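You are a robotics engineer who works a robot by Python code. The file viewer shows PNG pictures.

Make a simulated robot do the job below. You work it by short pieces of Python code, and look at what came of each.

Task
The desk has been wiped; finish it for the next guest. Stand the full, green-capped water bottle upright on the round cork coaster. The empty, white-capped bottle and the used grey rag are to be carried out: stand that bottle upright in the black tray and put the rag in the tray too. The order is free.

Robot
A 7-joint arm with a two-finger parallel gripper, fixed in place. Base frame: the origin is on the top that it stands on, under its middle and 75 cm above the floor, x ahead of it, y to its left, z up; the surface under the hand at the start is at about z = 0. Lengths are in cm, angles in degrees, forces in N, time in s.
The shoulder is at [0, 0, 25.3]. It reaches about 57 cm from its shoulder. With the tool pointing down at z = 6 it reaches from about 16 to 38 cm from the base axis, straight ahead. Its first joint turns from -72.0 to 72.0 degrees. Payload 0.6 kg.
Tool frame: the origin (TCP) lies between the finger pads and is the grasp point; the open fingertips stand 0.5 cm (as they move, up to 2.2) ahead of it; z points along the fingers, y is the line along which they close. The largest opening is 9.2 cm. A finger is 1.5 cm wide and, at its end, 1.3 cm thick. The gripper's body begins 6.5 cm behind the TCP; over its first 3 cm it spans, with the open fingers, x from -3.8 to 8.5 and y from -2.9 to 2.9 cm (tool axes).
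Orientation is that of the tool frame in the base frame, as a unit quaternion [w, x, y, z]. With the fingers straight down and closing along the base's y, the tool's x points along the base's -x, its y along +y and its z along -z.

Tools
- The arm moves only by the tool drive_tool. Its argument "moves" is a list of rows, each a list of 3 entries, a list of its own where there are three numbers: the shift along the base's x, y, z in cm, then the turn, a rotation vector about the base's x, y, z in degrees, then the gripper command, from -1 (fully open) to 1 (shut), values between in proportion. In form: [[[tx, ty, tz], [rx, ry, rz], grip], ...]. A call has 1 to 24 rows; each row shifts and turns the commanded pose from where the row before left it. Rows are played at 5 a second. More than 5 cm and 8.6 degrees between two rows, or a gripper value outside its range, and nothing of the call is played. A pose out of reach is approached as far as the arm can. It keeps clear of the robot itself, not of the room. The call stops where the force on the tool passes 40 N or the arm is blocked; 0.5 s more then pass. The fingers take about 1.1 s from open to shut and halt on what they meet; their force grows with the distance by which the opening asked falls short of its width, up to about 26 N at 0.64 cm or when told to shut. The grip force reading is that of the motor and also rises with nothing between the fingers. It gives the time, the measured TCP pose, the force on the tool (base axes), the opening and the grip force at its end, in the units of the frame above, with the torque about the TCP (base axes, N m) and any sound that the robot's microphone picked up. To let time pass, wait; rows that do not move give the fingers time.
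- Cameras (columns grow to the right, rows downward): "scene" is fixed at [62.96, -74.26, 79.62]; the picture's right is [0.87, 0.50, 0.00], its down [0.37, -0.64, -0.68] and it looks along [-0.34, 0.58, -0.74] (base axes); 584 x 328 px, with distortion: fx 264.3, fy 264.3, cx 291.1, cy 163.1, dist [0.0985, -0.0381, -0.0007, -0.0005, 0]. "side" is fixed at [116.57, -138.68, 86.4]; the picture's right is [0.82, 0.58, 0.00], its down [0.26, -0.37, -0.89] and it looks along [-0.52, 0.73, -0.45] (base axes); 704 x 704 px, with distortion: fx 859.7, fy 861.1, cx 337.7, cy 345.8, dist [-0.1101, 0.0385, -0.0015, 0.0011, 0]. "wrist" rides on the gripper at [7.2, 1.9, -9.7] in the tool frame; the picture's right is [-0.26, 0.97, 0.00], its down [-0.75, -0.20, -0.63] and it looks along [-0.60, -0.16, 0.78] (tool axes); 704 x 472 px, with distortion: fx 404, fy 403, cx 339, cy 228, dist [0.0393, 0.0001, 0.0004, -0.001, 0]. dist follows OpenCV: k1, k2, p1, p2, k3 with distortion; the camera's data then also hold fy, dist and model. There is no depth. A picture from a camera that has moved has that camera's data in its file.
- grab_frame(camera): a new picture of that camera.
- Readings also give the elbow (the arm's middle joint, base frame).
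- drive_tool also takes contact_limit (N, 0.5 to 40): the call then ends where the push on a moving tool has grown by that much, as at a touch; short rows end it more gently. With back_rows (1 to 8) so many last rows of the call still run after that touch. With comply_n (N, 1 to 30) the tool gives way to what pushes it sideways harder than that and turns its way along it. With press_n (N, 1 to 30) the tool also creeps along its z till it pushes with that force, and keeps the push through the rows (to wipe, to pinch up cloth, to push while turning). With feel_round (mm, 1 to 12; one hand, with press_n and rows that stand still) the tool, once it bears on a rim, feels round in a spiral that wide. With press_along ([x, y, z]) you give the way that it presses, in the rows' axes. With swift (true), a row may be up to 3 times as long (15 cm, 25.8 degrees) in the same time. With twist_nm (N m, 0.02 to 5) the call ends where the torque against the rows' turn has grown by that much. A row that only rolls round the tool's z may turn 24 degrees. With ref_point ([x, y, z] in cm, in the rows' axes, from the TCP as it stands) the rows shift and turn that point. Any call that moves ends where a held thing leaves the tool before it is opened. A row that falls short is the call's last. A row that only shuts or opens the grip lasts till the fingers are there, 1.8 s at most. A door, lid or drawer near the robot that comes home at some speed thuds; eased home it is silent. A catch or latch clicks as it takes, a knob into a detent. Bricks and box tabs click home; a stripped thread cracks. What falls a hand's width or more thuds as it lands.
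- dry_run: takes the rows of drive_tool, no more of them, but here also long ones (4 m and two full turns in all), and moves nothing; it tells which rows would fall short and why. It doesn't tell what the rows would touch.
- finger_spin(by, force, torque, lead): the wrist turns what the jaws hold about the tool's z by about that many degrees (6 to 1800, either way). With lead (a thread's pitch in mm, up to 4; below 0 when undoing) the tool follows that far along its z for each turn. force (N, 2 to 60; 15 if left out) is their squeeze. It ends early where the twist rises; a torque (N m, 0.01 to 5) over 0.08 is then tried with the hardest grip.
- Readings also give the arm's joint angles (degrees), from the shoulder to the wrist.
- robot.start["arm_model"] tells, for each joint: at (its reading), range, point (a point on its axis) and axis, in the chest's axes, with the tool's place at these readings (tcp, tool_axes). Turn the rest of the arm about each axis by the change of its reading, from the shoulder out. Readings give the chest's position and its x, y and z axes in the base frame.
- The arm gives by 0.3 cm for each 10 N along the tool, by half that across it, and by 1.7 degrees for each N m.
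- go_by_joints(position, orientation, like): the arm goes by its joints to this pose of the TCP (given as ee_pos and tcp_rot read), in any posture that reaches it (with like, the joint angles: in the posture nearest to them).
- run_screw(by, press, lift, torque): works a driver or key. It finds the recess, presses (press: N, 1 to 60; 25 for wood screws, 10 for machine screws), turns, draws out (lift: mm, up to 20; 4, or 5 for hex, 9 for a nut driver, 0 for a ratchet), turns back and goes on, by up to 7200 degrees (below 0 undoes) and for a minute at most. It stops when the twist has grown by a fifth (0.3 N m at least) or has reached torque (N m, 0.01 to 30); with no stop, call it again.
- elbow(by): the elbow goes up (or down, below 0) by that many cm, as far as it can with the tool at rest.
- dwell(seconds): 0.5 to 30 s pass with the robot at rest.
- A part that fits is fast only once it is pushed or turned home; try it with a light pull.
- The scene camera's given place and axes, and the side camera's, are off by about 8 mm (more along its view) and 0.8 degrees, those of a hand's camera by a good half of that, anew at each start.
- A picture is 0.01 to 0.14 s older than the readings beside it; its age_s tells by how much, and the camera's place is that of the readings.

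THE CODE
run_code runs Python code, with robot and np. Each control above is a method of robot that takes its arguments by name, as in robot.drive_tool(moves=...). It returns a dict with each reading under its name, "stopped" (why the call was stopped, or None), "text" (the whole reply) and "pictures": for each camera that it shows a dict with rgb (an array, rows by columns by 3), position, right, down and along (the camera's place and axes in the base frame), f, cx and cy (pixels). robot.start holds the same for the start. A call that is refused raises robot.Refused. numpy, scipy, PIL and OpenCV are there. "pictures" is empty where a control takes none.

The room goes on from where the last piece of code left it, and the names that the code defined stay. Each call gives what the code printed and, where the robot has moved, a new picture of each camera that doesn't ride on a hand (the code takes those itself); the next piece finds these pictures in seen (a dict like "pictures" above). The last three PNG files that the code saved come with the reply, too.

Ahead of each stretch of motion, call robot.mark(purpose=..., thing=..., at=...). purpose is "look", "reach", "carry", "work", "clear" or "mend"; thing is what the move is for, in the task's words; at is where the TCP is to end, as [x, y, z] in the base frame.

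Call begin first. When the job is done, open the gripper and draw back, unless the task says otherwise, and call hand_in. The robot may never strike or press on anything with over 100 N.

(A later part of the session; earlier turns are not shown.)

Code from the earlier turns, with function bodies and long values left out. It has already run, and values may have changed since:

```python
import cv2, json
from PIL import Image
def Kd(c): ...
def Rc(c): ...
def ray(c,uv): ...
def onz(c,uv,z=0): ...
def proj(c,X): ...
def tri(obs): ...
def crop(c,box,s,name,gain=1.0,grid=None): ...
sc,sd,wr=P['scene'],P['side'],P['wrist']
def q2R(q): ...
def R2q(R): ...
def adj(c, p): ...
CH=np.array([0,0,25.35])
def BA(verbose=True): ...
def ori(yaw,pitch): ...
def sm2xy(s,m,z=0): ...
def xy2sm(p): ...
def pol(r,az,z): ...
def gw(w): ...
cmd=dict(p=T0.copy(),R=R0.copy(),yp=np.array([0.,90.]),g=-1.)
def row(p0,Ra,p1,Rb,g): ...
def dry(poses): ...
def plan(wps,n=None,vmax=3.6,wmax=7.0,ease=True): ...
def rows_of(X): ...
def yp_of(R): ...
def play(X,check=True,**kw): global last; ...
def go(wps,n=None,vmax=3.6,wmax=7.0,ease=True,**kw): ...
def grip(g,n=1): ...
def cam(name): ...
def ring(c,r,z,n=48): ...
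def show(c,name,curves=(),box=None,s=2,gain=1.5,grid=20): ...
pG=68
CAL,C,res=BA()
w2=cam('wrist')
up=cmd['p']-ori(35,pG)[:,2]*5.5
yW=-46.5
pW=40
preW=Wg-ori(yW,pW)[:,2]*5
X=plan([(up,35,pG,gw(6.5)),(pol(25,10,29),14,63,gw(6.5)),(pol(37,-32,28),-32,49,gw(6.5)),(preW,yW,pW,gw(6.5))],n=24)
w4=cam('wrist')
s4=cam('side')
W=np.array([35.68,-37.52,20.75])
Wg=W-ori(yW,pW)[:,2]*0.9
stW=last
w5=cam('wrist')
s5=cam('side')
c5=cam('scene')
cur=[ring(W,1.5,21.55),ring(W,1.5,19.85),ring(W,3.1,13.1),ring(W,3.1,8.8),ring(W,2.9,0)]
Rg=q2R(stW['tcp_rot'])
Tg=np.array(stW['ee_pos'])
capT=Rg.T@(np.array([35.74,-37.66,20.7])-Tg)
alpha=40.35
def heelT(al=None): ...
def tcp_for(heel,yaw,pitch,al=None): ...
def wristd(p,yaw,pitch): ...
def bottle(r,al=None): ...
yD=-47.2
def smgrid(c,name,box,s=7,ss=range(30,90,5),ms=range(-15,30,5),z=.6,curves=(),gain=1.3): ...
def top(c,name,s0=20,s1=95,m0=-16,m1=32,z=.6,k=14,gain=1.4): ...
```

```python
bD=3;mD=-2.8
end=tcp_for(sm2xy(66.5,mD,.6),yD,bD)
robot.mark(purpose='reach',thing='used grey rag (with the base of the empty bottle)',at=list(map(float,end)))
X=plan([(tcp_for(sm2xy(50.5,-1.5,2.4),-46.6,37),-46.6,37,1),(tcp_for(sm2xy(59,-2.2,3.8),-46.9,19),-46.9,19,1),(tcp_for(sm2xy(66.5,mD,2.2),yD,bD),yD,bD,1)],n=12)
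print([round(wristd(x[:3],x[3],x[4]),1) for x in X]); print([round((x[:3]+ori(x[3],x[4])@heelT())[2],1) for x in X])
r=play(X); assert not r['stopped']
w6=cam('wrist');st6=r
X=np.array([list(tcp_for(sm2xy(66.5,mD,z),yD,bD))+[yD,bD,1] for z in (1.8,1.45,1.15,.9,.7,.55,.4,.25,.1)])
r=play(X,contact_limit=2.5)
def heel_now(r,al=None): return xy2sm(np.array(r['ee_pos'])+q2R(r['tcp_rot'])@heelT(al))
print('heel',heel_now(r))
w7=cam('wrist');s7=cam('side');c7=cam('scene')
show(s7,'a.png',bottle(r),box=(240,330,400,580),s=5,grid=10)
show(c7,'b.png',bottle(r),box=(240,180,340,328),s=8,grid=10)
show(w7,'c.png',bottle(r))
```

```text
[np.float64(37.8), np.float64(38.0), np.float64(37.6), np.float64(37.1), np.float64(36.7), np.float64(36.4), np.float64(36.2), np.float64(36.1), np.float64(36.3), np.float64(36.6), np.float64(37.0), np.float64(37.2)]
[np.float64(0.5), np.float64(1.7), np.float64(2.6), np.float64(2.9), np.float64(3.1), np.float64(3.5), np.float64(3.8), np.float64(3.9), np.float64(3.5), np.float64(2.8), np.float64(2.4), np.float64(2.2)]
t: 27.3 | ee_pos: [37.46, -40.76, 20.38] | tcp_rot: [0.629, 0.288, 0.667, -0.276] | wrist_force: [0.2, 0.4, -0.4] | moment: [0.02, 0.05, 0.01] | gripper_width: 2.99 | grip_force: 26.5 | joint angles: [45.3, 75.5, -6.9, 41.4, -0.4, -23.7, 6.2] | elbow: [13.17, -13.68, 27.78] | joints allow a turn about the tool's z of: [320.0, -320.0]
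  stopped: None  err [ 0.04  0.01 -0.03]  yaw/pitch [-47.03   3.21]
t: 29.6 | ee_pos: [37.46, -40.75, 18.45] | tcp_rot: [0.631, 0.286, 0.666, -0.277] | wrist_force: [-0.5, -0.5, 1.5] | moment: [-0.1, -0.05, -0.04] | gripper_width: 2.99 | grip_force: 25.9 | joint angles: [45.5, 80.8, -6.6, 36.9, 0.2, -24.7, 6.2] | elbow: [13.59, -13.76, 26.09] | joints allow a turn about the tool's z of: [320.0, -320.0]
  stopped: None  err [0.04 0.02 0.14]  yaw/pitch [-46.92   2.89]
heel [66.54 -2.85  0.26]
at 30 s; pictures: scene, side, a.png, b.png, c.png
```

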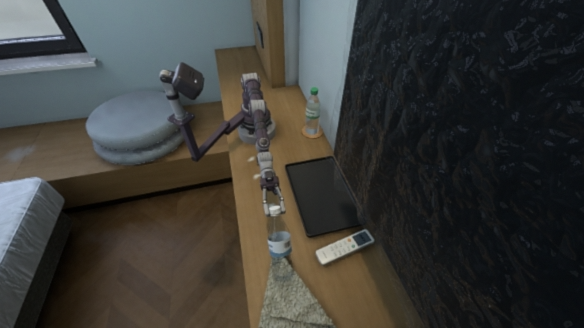

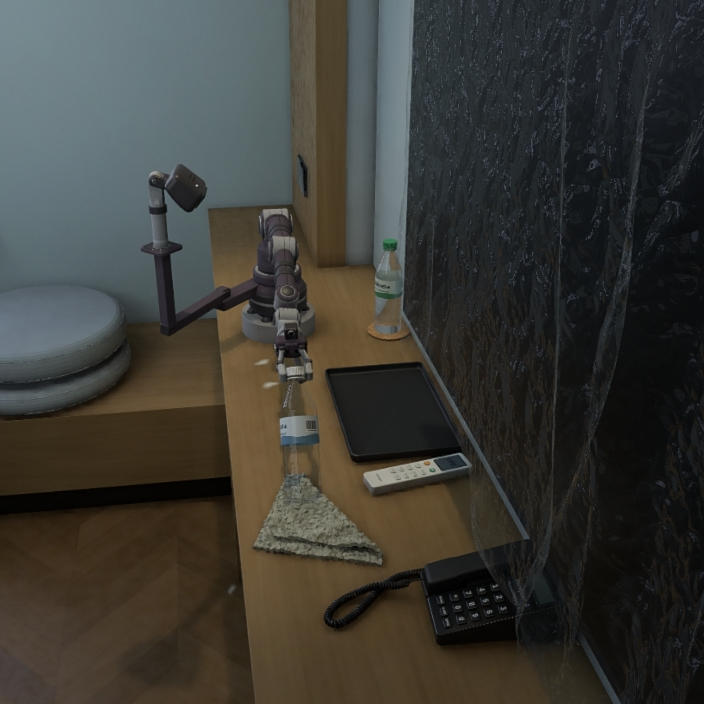

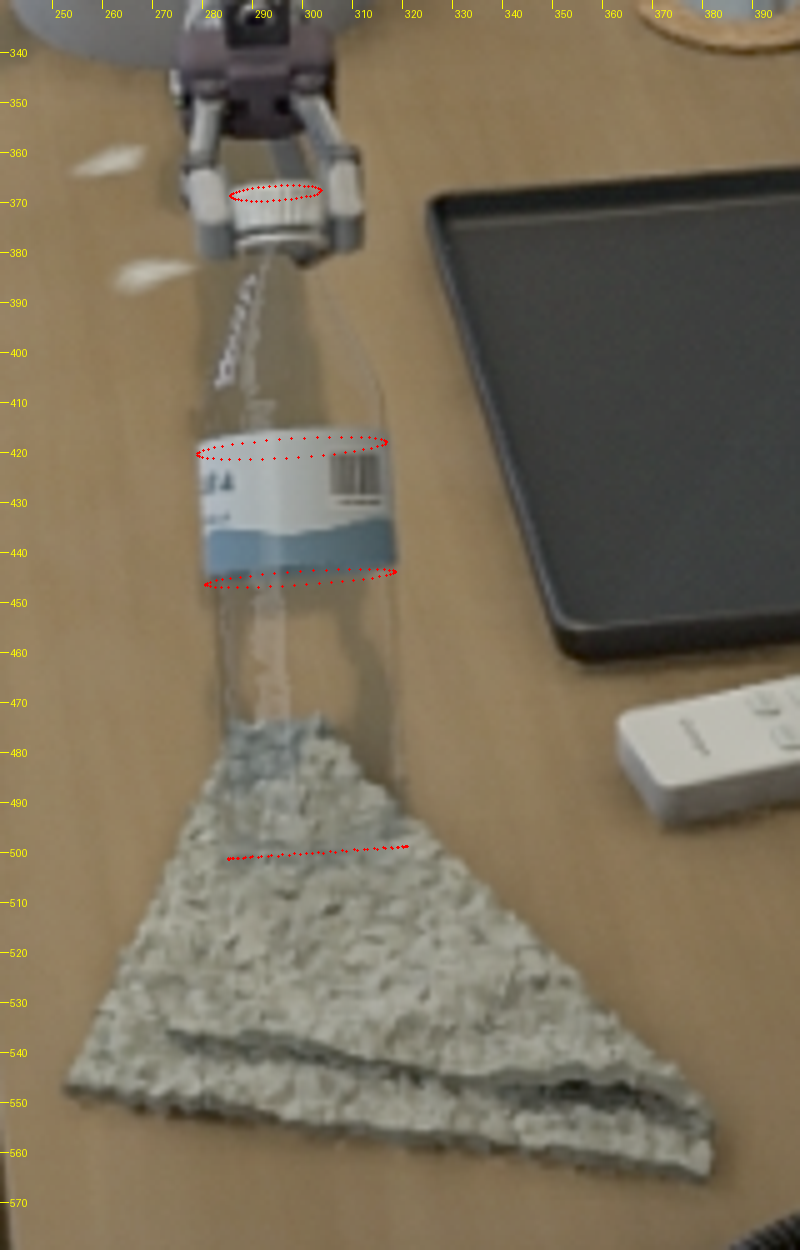

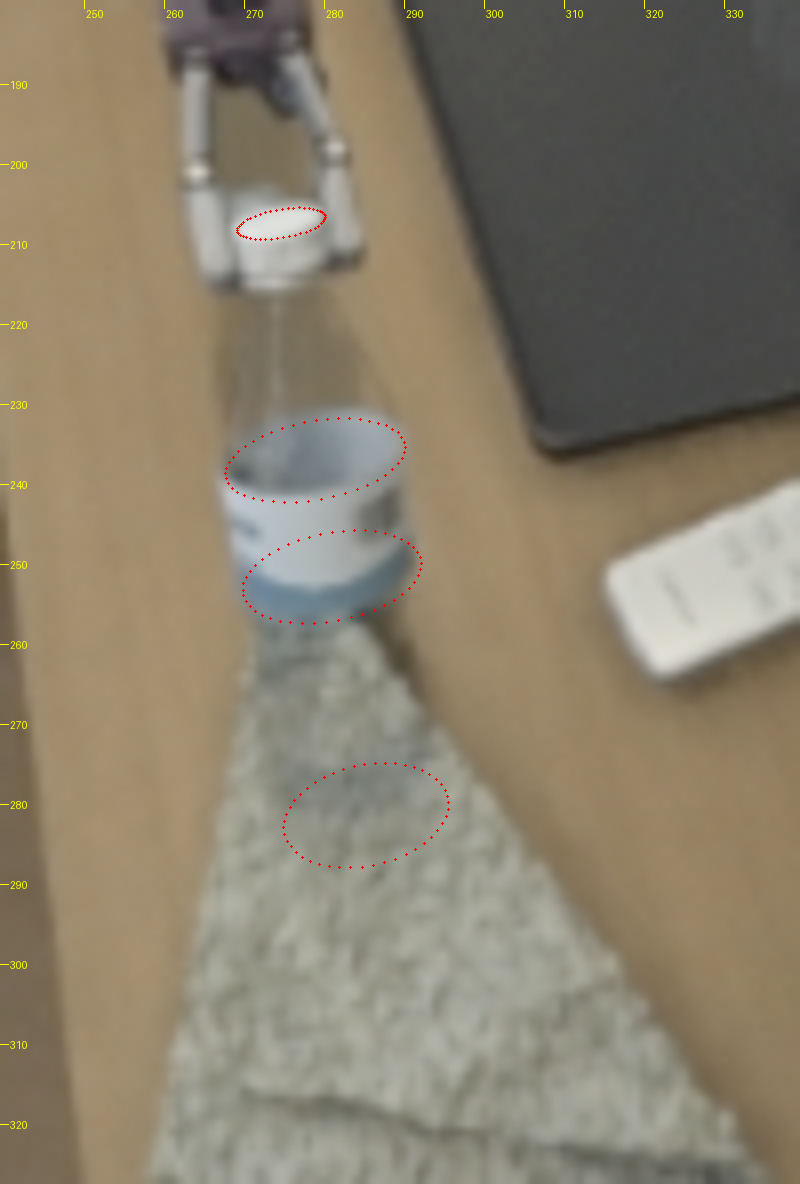

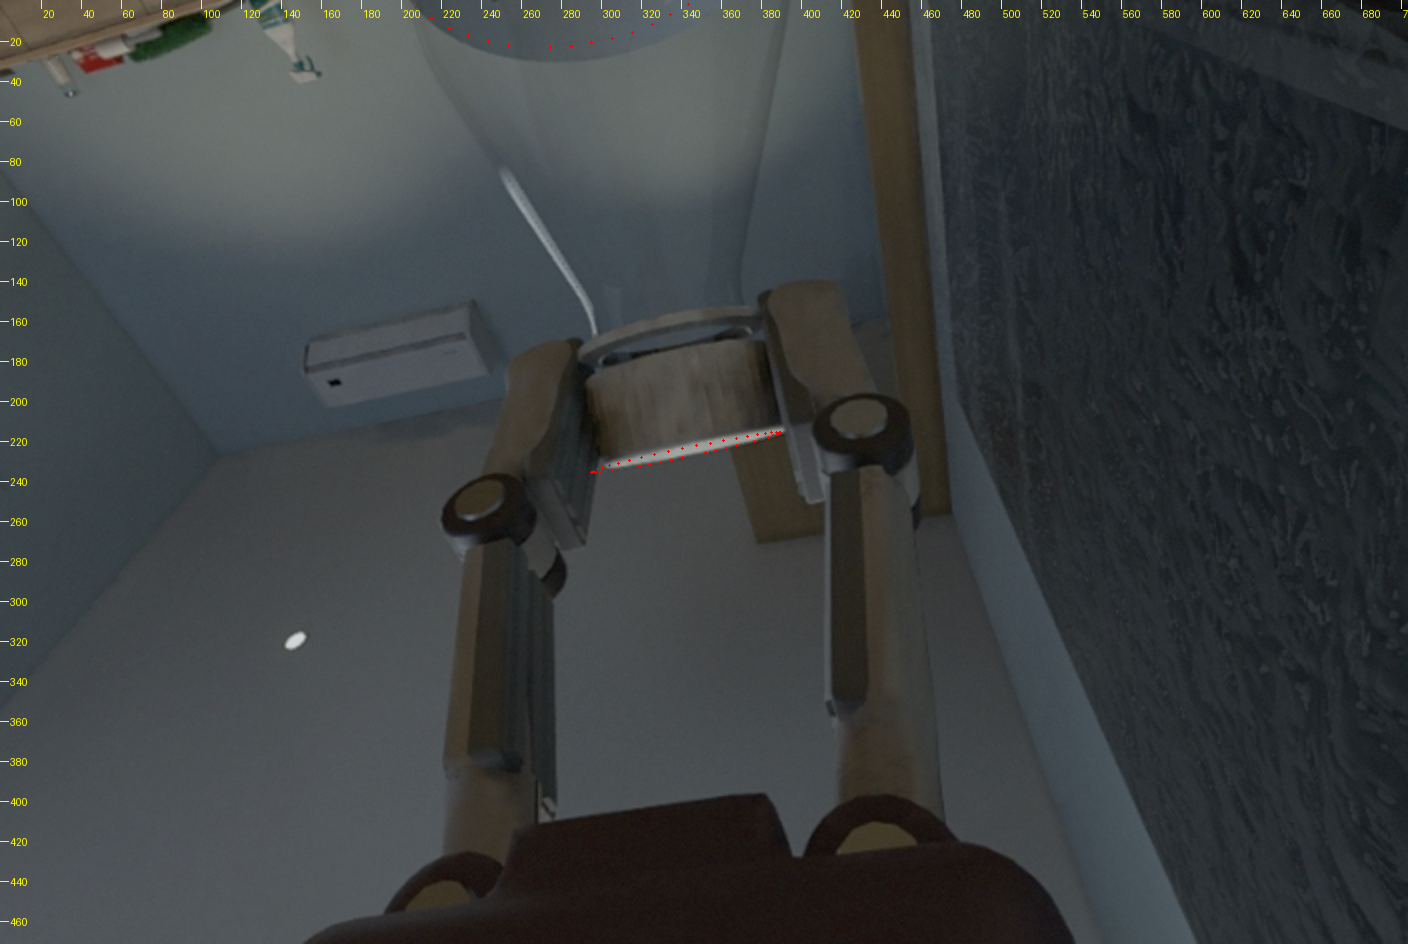

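```python
def heelrows(L): return np.array([list(tcp_for(sm2xy(s,m,z),y,b))+[y,b,1] for s,m,z,y,b in L])
X=heelrows([(s,mD,z,yD,bD) for s,z in [(66.4,-.05),(66.1,-.12),(65.6,-.16),(65,-.18),(64.3,-.2),(63.6,-.22),(63,-.24)]])
robot.mark(purpose='work',thing='used grey rag (draw it into reach with the empty bottle)',at=list(map(float,X[-1,:3])))
r=play(X,contact_limit=8)
print('heel',heel_now(r), 'force sm',xy2sm(r['wrist_force']),'moment sm',xy2sm(r['moment']))
w8=cam('wrist');s8=cam('side');c8=cam('scene')
top(s8,'a.png')
show(c8,'b.png',bottle(r),box=(240,180,340,328),s=8,grid=10)
show(w8,'c.png',bottle(r))
```

```text
t: 31.8 | ee_pos: [34.94, -38.37, 18.06] | tcp_rot: [0.633, 0.287, 0.663, -0.278] | wrist_force: [-0.4, -1.3, 1.1] | moment: [-0.21, -0.17, -0.06] | gripper_width: 2.99 | grip_force: 26.3 | joint angles: [44.1, 67.7, -6.9, 66.8, 0.1, -41.7, 6.0] | elbow: [13.07, -12.81, 30.65] | joints allow a turn about the tool's z of: [210.0, -300.0]
  stopped: None  err [-0.01 -0.07  0.09]  yaw/pitch [-47.1    2.52]
heel [63.2  -2.94 -0.05] force sm [ 0.64 -1.2   1.1 ] moment sm [-0.03 -0.27 -0.06]
at 32 s; pictures: scene, side, a.png, b.png, c.png
```

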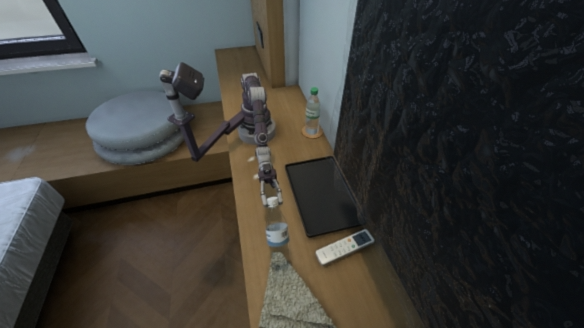

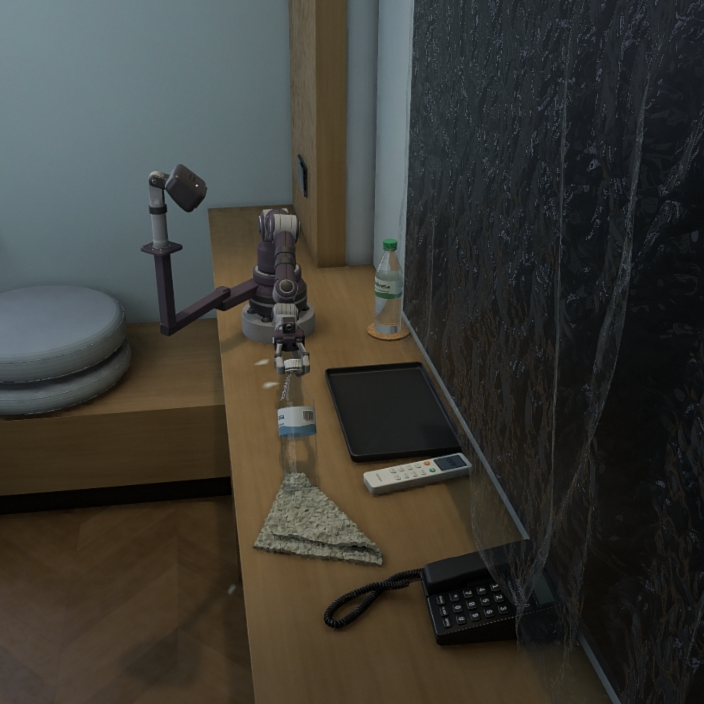

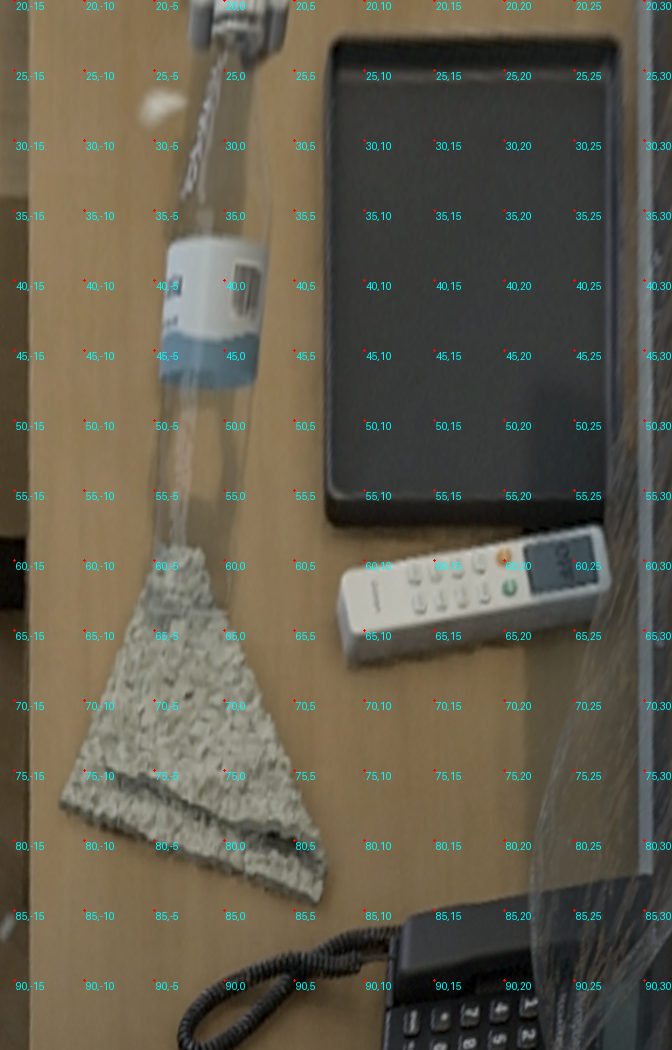

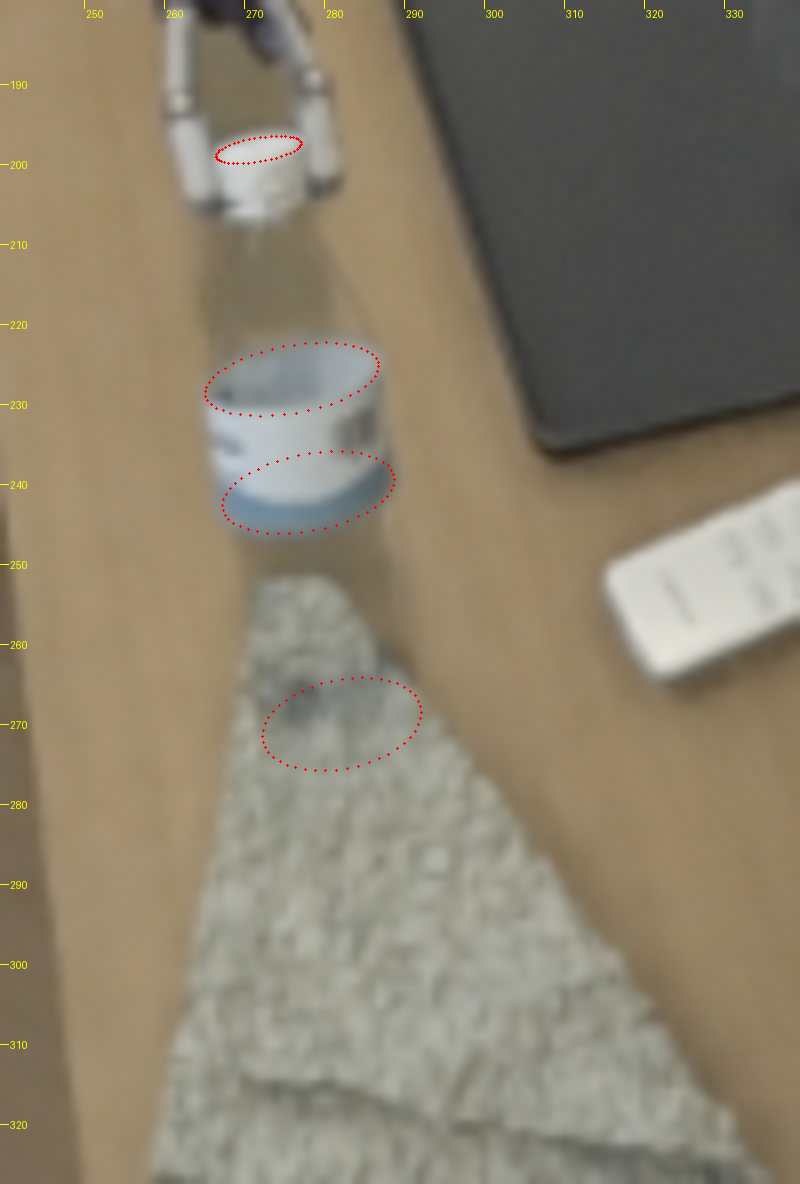

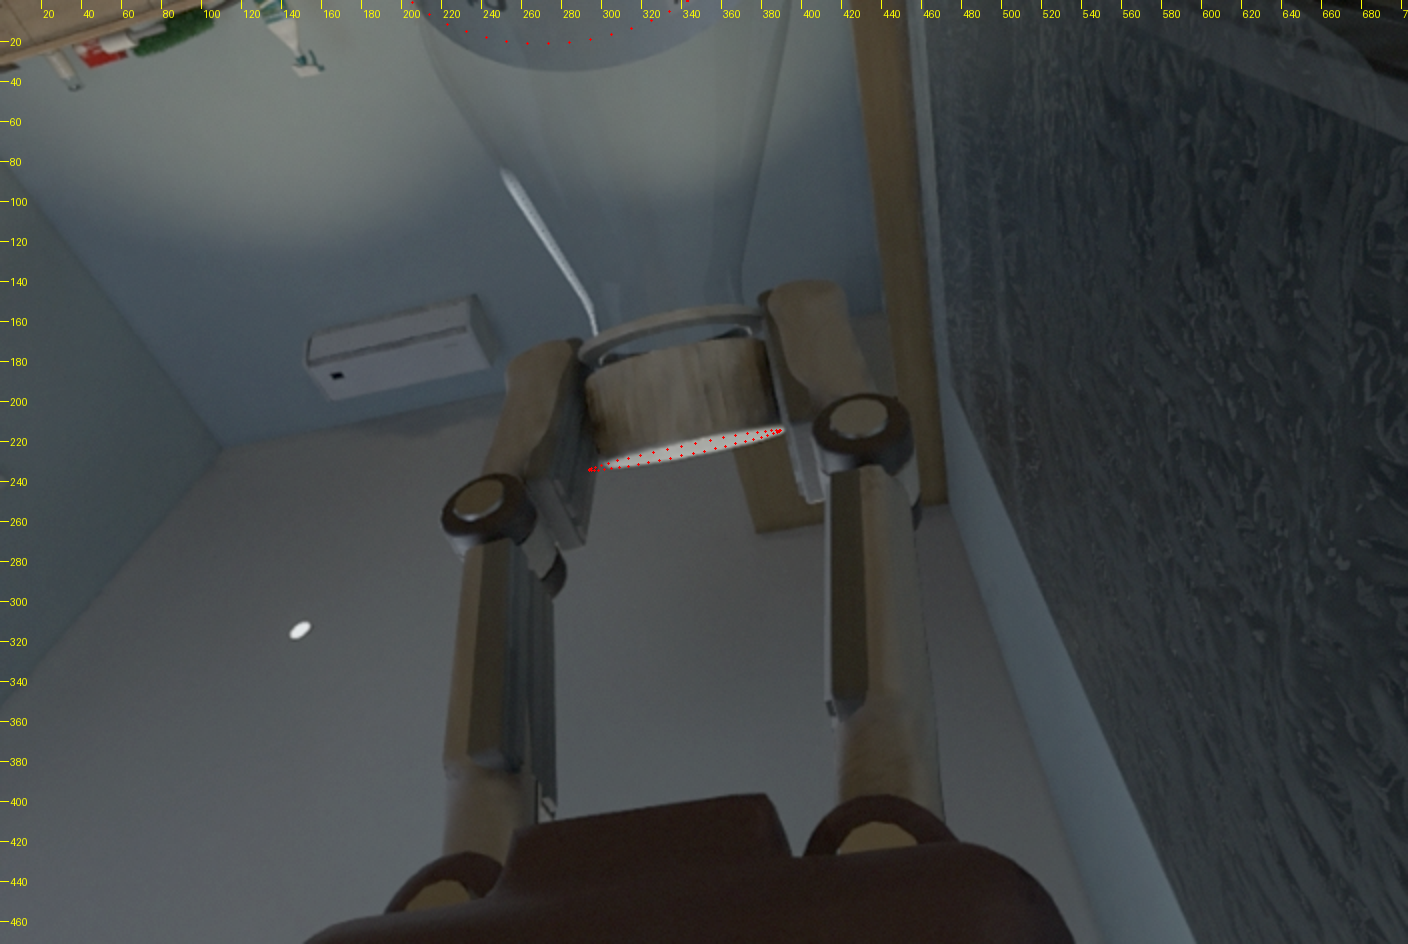

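```python
def rect(c,s0=40,s1=90,m0=-16,m1=12,z=.6,k=10):
    ss,mm=np.meshgrid(np.arange(s0,s1,1/k),np.arange(m0,m1,1/k),indexing='ij')
    X=np.c_[((ss+mm)/2**.5).ravel(),((mm-ss)/2**.5).ravel(),np.full(ss.size,z)]
    uv=proj(c,X).reshape(*ss.shape,2).astype(np.float32)
    return cv2.remap(c['rgb'],uv[...,0],uv[...,1],cv2.INTER_CUBIC)
def shifts(ca,cb,L,rad=15,sr=60):
    a=cv2.cvtColor(rect(ca,20,100,-25,20),cv2.COLOR_RGB2GRAY);b=cv2.cvtColor(rect(cb,20,100,-25,20),cv2.COLOR_RGB2GRAY)
    for s,m in L:
        i,j=int((s-20)*10),int((m+25)*10)
        t=a[i-rad:i+rad,j-rad:j+rad];S_=b[i-rad-sr:i+rad+sr,j-rad-30:j+rad+30]
        M=cv2.matchTemplate(S_,t,cv2.TM_CCOEFF_NORMED);_,v,_,l=cv2.minMaxLoc(M)
        print((s,m),'ds',(l[1]-sr)/10,'dm',(l[0]-30)/10,round(v,2))
L=[(59.5,-3),(63,-5),(66,-6.5),(68,-3),(68,0),(72,-3),(72,2),(76,-3),(79,4),(76.5,-11),(80,-3),(83,6)]
shifts(s5,s8,L);print();shifts(c5,c8,L[:7])
def avg(name,n=6):
    L=[cam(name) for _ in range(n)];d=dict(L[0]);d['rgb']=np.mean([l['rgb'] for l in L],0).round().astype(np.uint8);return d
s8=avg('side');c8=avg('scene')
def strip(cs,box,s,name,gain=1.2):
    ims=[crop(c,box,s,name,gain) for c in cs]
    o=Image.new('RGB',(sum(i.width for i in ims),ims[0].height));x=0
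    for i in ims:o.paste(i,(x,0));x+=i.width
    o.save(name)
strip([s5,s7,s8],(265,455,335,525),8,'a.png');strip([c5,c7,c8],(258,240,305,295),12,'b.png')
```

```text
(59.5, -3) ds -0.2 dm 0.0 0.74
(63, -5) ds -0.3 dm 0.0 0.55
(66, -6.5) ds -0.3 dm 0.1 0.89
(68, -3) ds -0.3 dm 0.1 0.87
(68, 0) ds -0.3 dm 0.1 0.89
(72, -3) ds -0.4 dm 0.1 0.93
(72, 2) ds -0.2 dm 0.1 0.91
(76, -3) ds -0.2 dm 0.0 0.97
(79, 4) ds -0.1 dm 0.0 0.98
(76.5, -11) ds -0.1 dm 0.0 0.98
(80, -3) ds 0.0 dm 0.0 0.99
(83, 6) ds 0.0 dm 0.0 0.99

(59.5, -3) ds -0.3 dm 0.0 0.95
(63, -5) ds 3.4 dm -1.4 0.55
(66, -6.5) ds -0.2 dm 0.0 0.77
(68, -3) ds -0.3 dm 0.1 0.77
(68, 0) ds -0.3 dm 0.1 0.93
(72, -3) ds -0.4 dm 0.1 0.93
(72, 2) ds -0.2 dm 0.1 0.98
at 32 s; pictures: a.png, b.png
```

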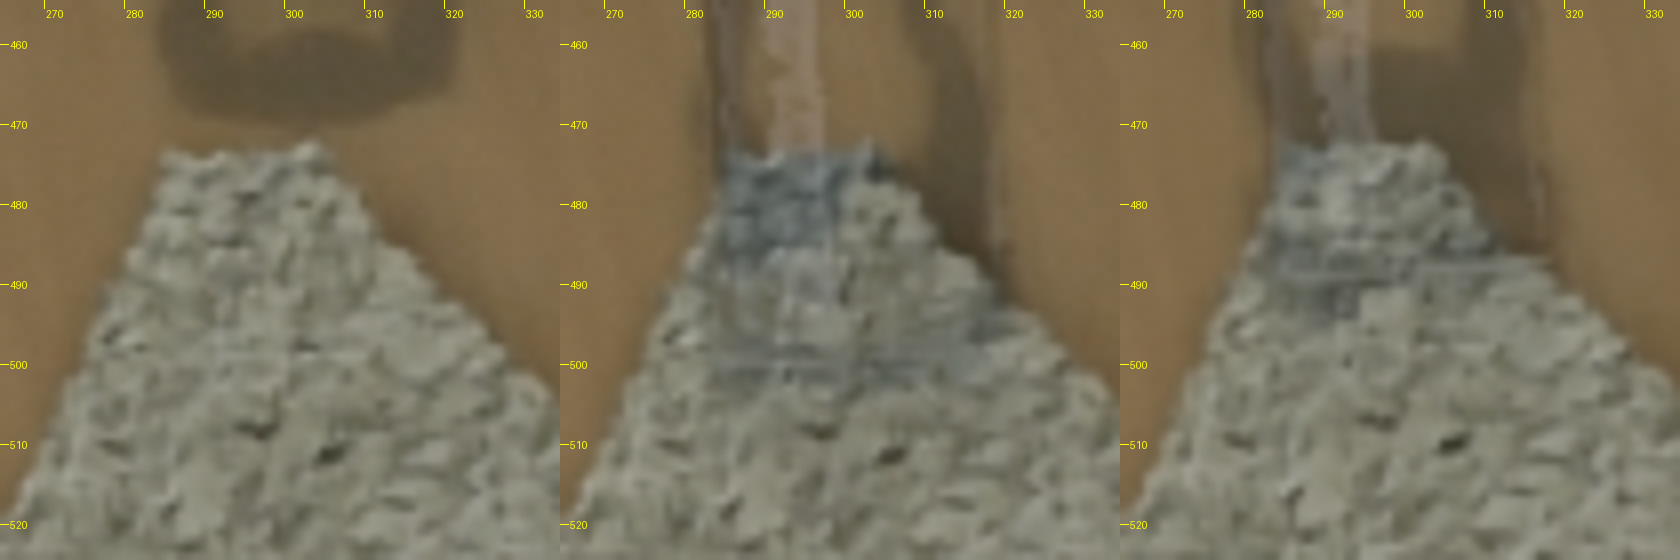

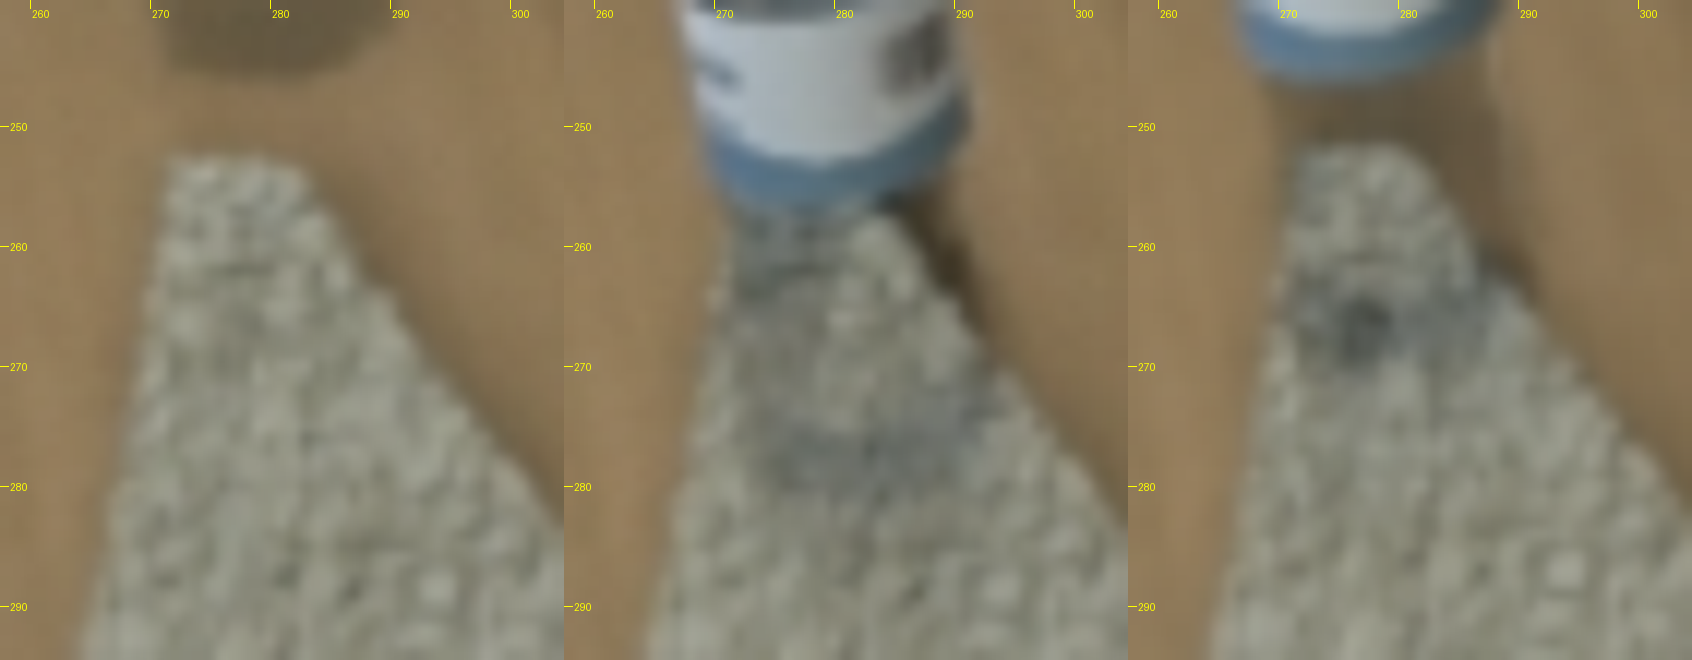

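```python
X=heelrows([(s,mD,z,yD,bD) for s,z in [(62.95,-.45),(62.8,-.62),(62.5,-.75),(62.1,-.83),(61.6,-.9),(61.1,-.95),(60.6,-1.0)]])
robot.mark(purpose='work',thing='used grey rag (draw it into reach with the empty bottle)',at=list(map(float,X[-1,:3])))
r=play(X,contact_limit=8)
print('heel',heel_now(r), 'force sm',xy2sm(r['wrist_force']),'moment sm',xy2sm(r['moment']))
w9=cam('wrist');s9=avg('side');c9=avg('scene')
shifts(s5,s9,L)
strip([s5,s8,s9],(265,445,335,525),8,'a.png')
show(c9,'b.png',bottle(r),box=(240,180,340,328),s=8,grid=10)
show(w9,'c.png',bottle(r))
```

```text
t: 33.8 | ee_pos: [33.17, -36.67, 17.18] | tcp_rot: [0.633, 0.287, 0.663, -0.279] | wrist_force: [-0.4, -0.2, 1.9] | moment: [-0.24, -0.15, -0.06] | gripper_width: 2.99 | grip_force: 26.0 | joint angles: [43.5, 63.1, -7.0, 80.5, 0.0, -50.8, 5.9] | elbow: [12.87, -12.54, 32.09] | joints allow a turn about the tool's z of: [210.0, -290.0]
  stopped: None  err [-0.08 -0.07 -0.03]  yaw/pitch [-47.18   2.49]
heel [60.75 -3.03 -0.93] force sm [-0.14 -0.42  1.9 ] moment sm [-0.06 -0.28 -0.06]
(59.5, -3) ds -0.3 dm 0.1 0.63
(63, -5) ds -0.2 dm 0.0 0.64
(66, -6.5) ds -0.3 dm 0.1 0.93
(68, -3) ds -0.3 dm 0.1 0.9
(68, 0) ds -0.3 dm 0.1 0.9
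(72, -3) ds -0.4 dm 0.1 0.93
(72, 2) ds -0.2 dm 0.1 0.91
(76, -3) ds -0.2 dm 0.0 0.97
(79, 4) ds -0.1 dm 0.0 0.98
(76.5, -11) ds -0.1 dm 0.0 0.98
(80, -3) ds 0.0 dm 0.0 0.99
(83, 6) ds 0.0 dm 0.0 0.99
at 34 s; pictures: scene, side, a.png, b.png, c.png
```

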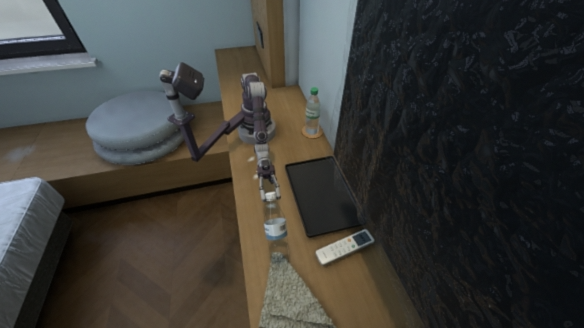

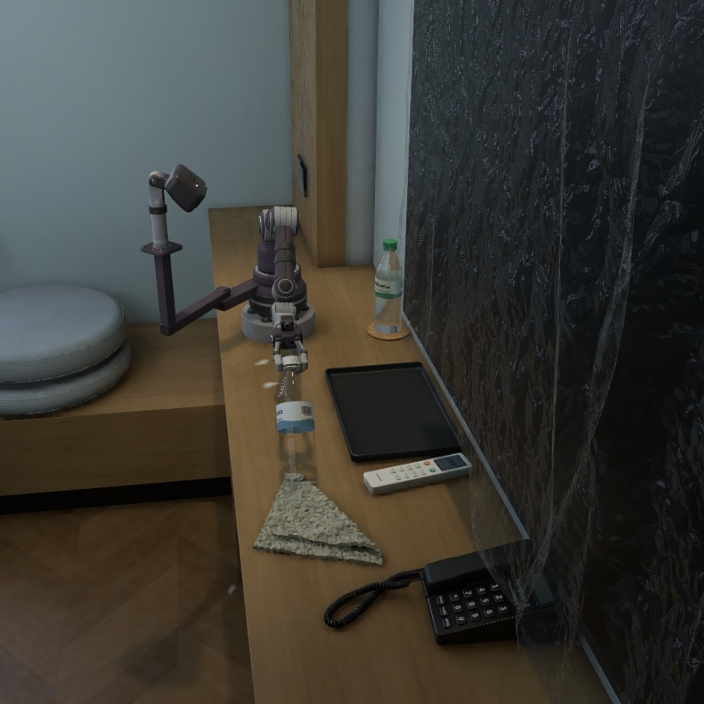

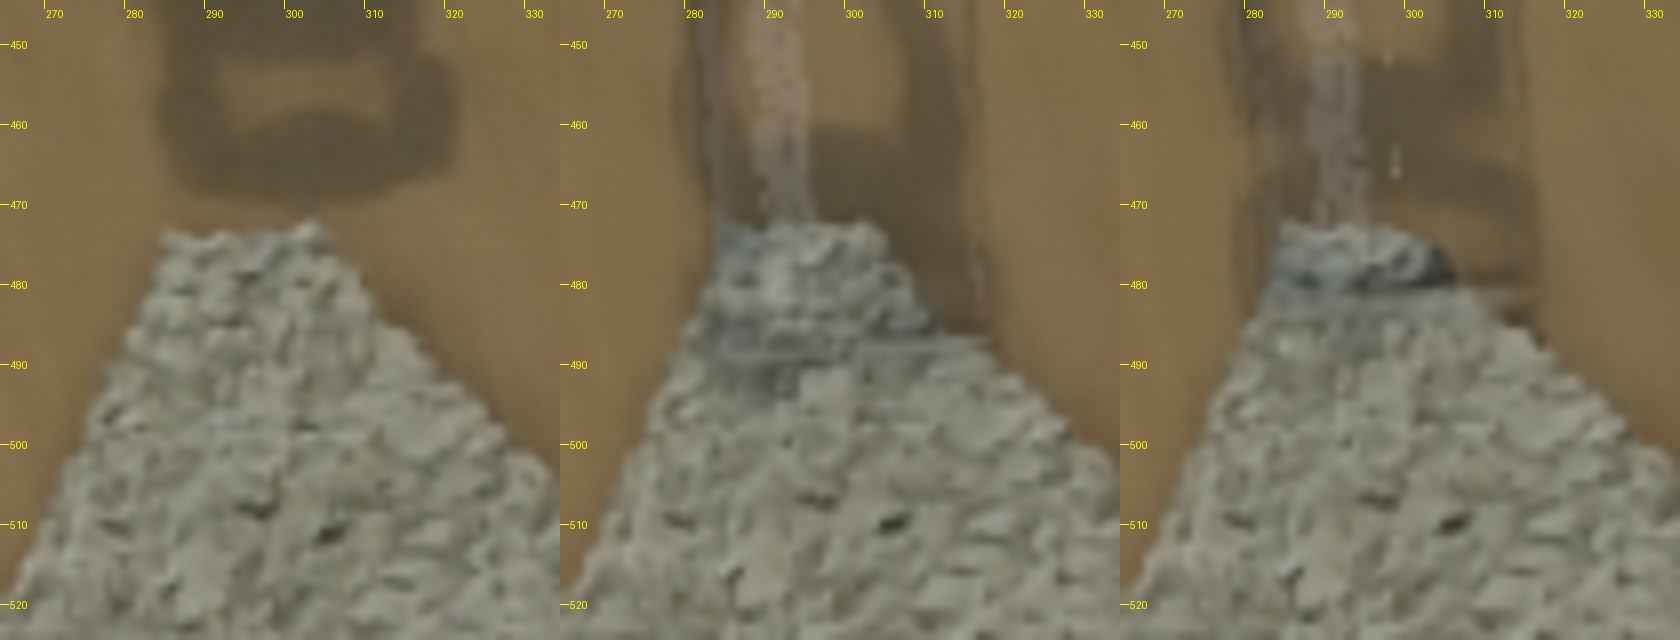

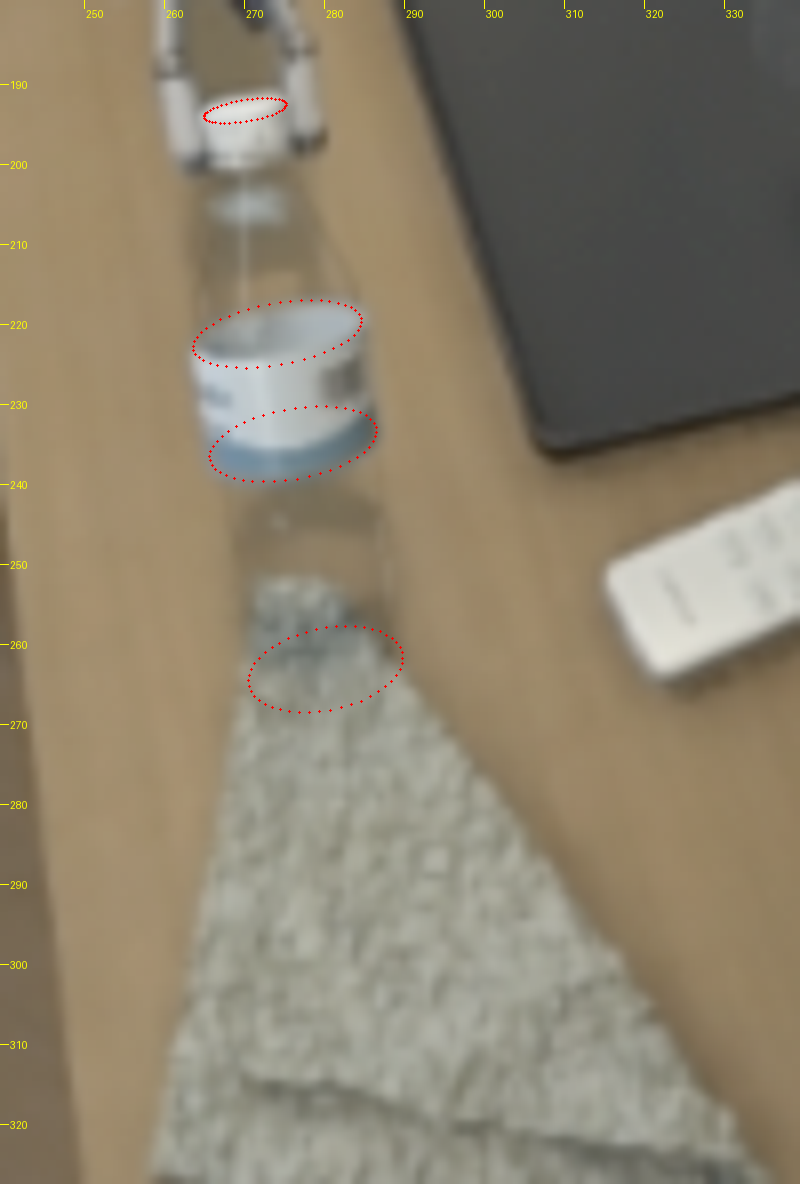

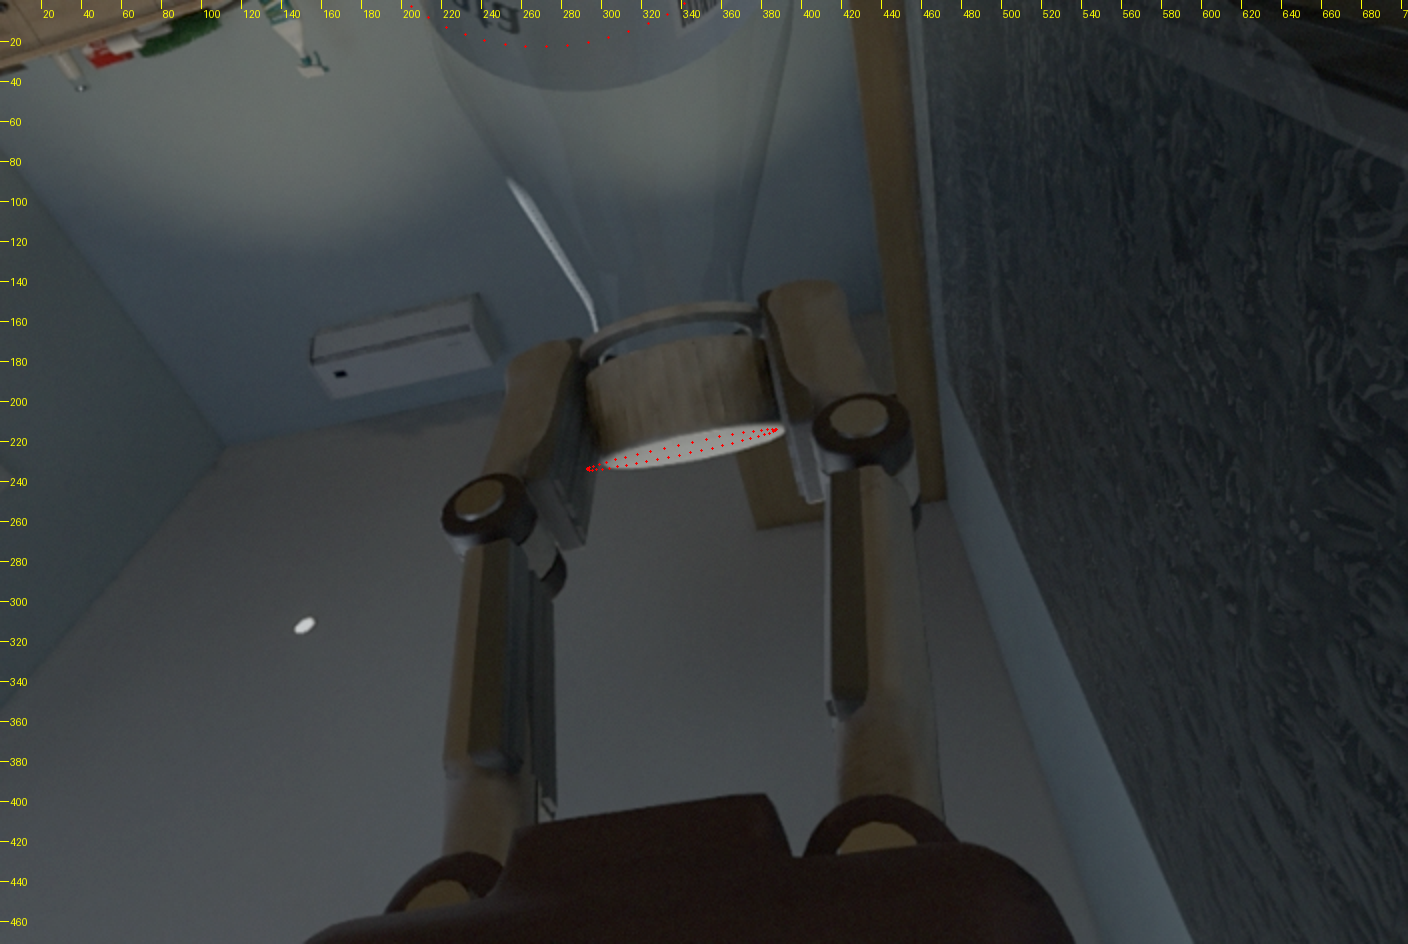

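```python
d=robot.dwell(seconds=1.5);print(d['text'])
print(xy2sm(d['mean force']) if 'mean force' in d else d.keys())
print(robot.grab_frame(camera='wrist')['text'])
w9=avg('wrist')
def label_v(al):
    uv=proj(w9,bottle(last,al)[1]);return uv[:,1].max()
print([(a,round(label_v(a),1)) for a in (40.35,42,44,46,50,55,60,65,70)])
s9=avg('side',10)
crop(s9,(240,460,400,580),9,'a.png',1.2)
crop(w2,(440,100,620,240),7,'b.png',1.5)
crop(wr,(0,255,90,385),9,'c.png',1.7)
```

```text
t: 35.3
ee_pos: [33.18, -36.66, 17.19]
tcp_rot: [0.633, 0.287, 0.663, -0.278]
wrist_force: [-0.3, -0.8, 1.4]
mean force: [0.02, -0.65, 1.71]
moment: [-0.22, -0.15, -0.02]
gripper_width: 2.99
grip_force: 25.8
joint angles: [43.5, 63.1, -7.0, 80.5, 0.1, -50.8, 5.9]
elbow: [12.87, -12.54, 32.09]
chest position: [-0.01, 0.02, 25.35]
chest axes: [[1.0, 0.0, 0.0], [0.0, 1.0, 0.0], [0.0, 0.0, 1.0]]
[ 0.47 -0.45  1.71]
taken
[(40.35, np.float64(22.7)), (42, np.float64(27.5)), (44, np.float64(33.4)), (46, np.float64(39.3)), (50, np.float64(50.9)), (55, np.float64(65.4)), (60, np.float64(79.9)), (65, np.float64(94.2)), (70, np.float64(108.3))]
at 35 s; pictures: scene, side, a.png, b.png, c.png
```

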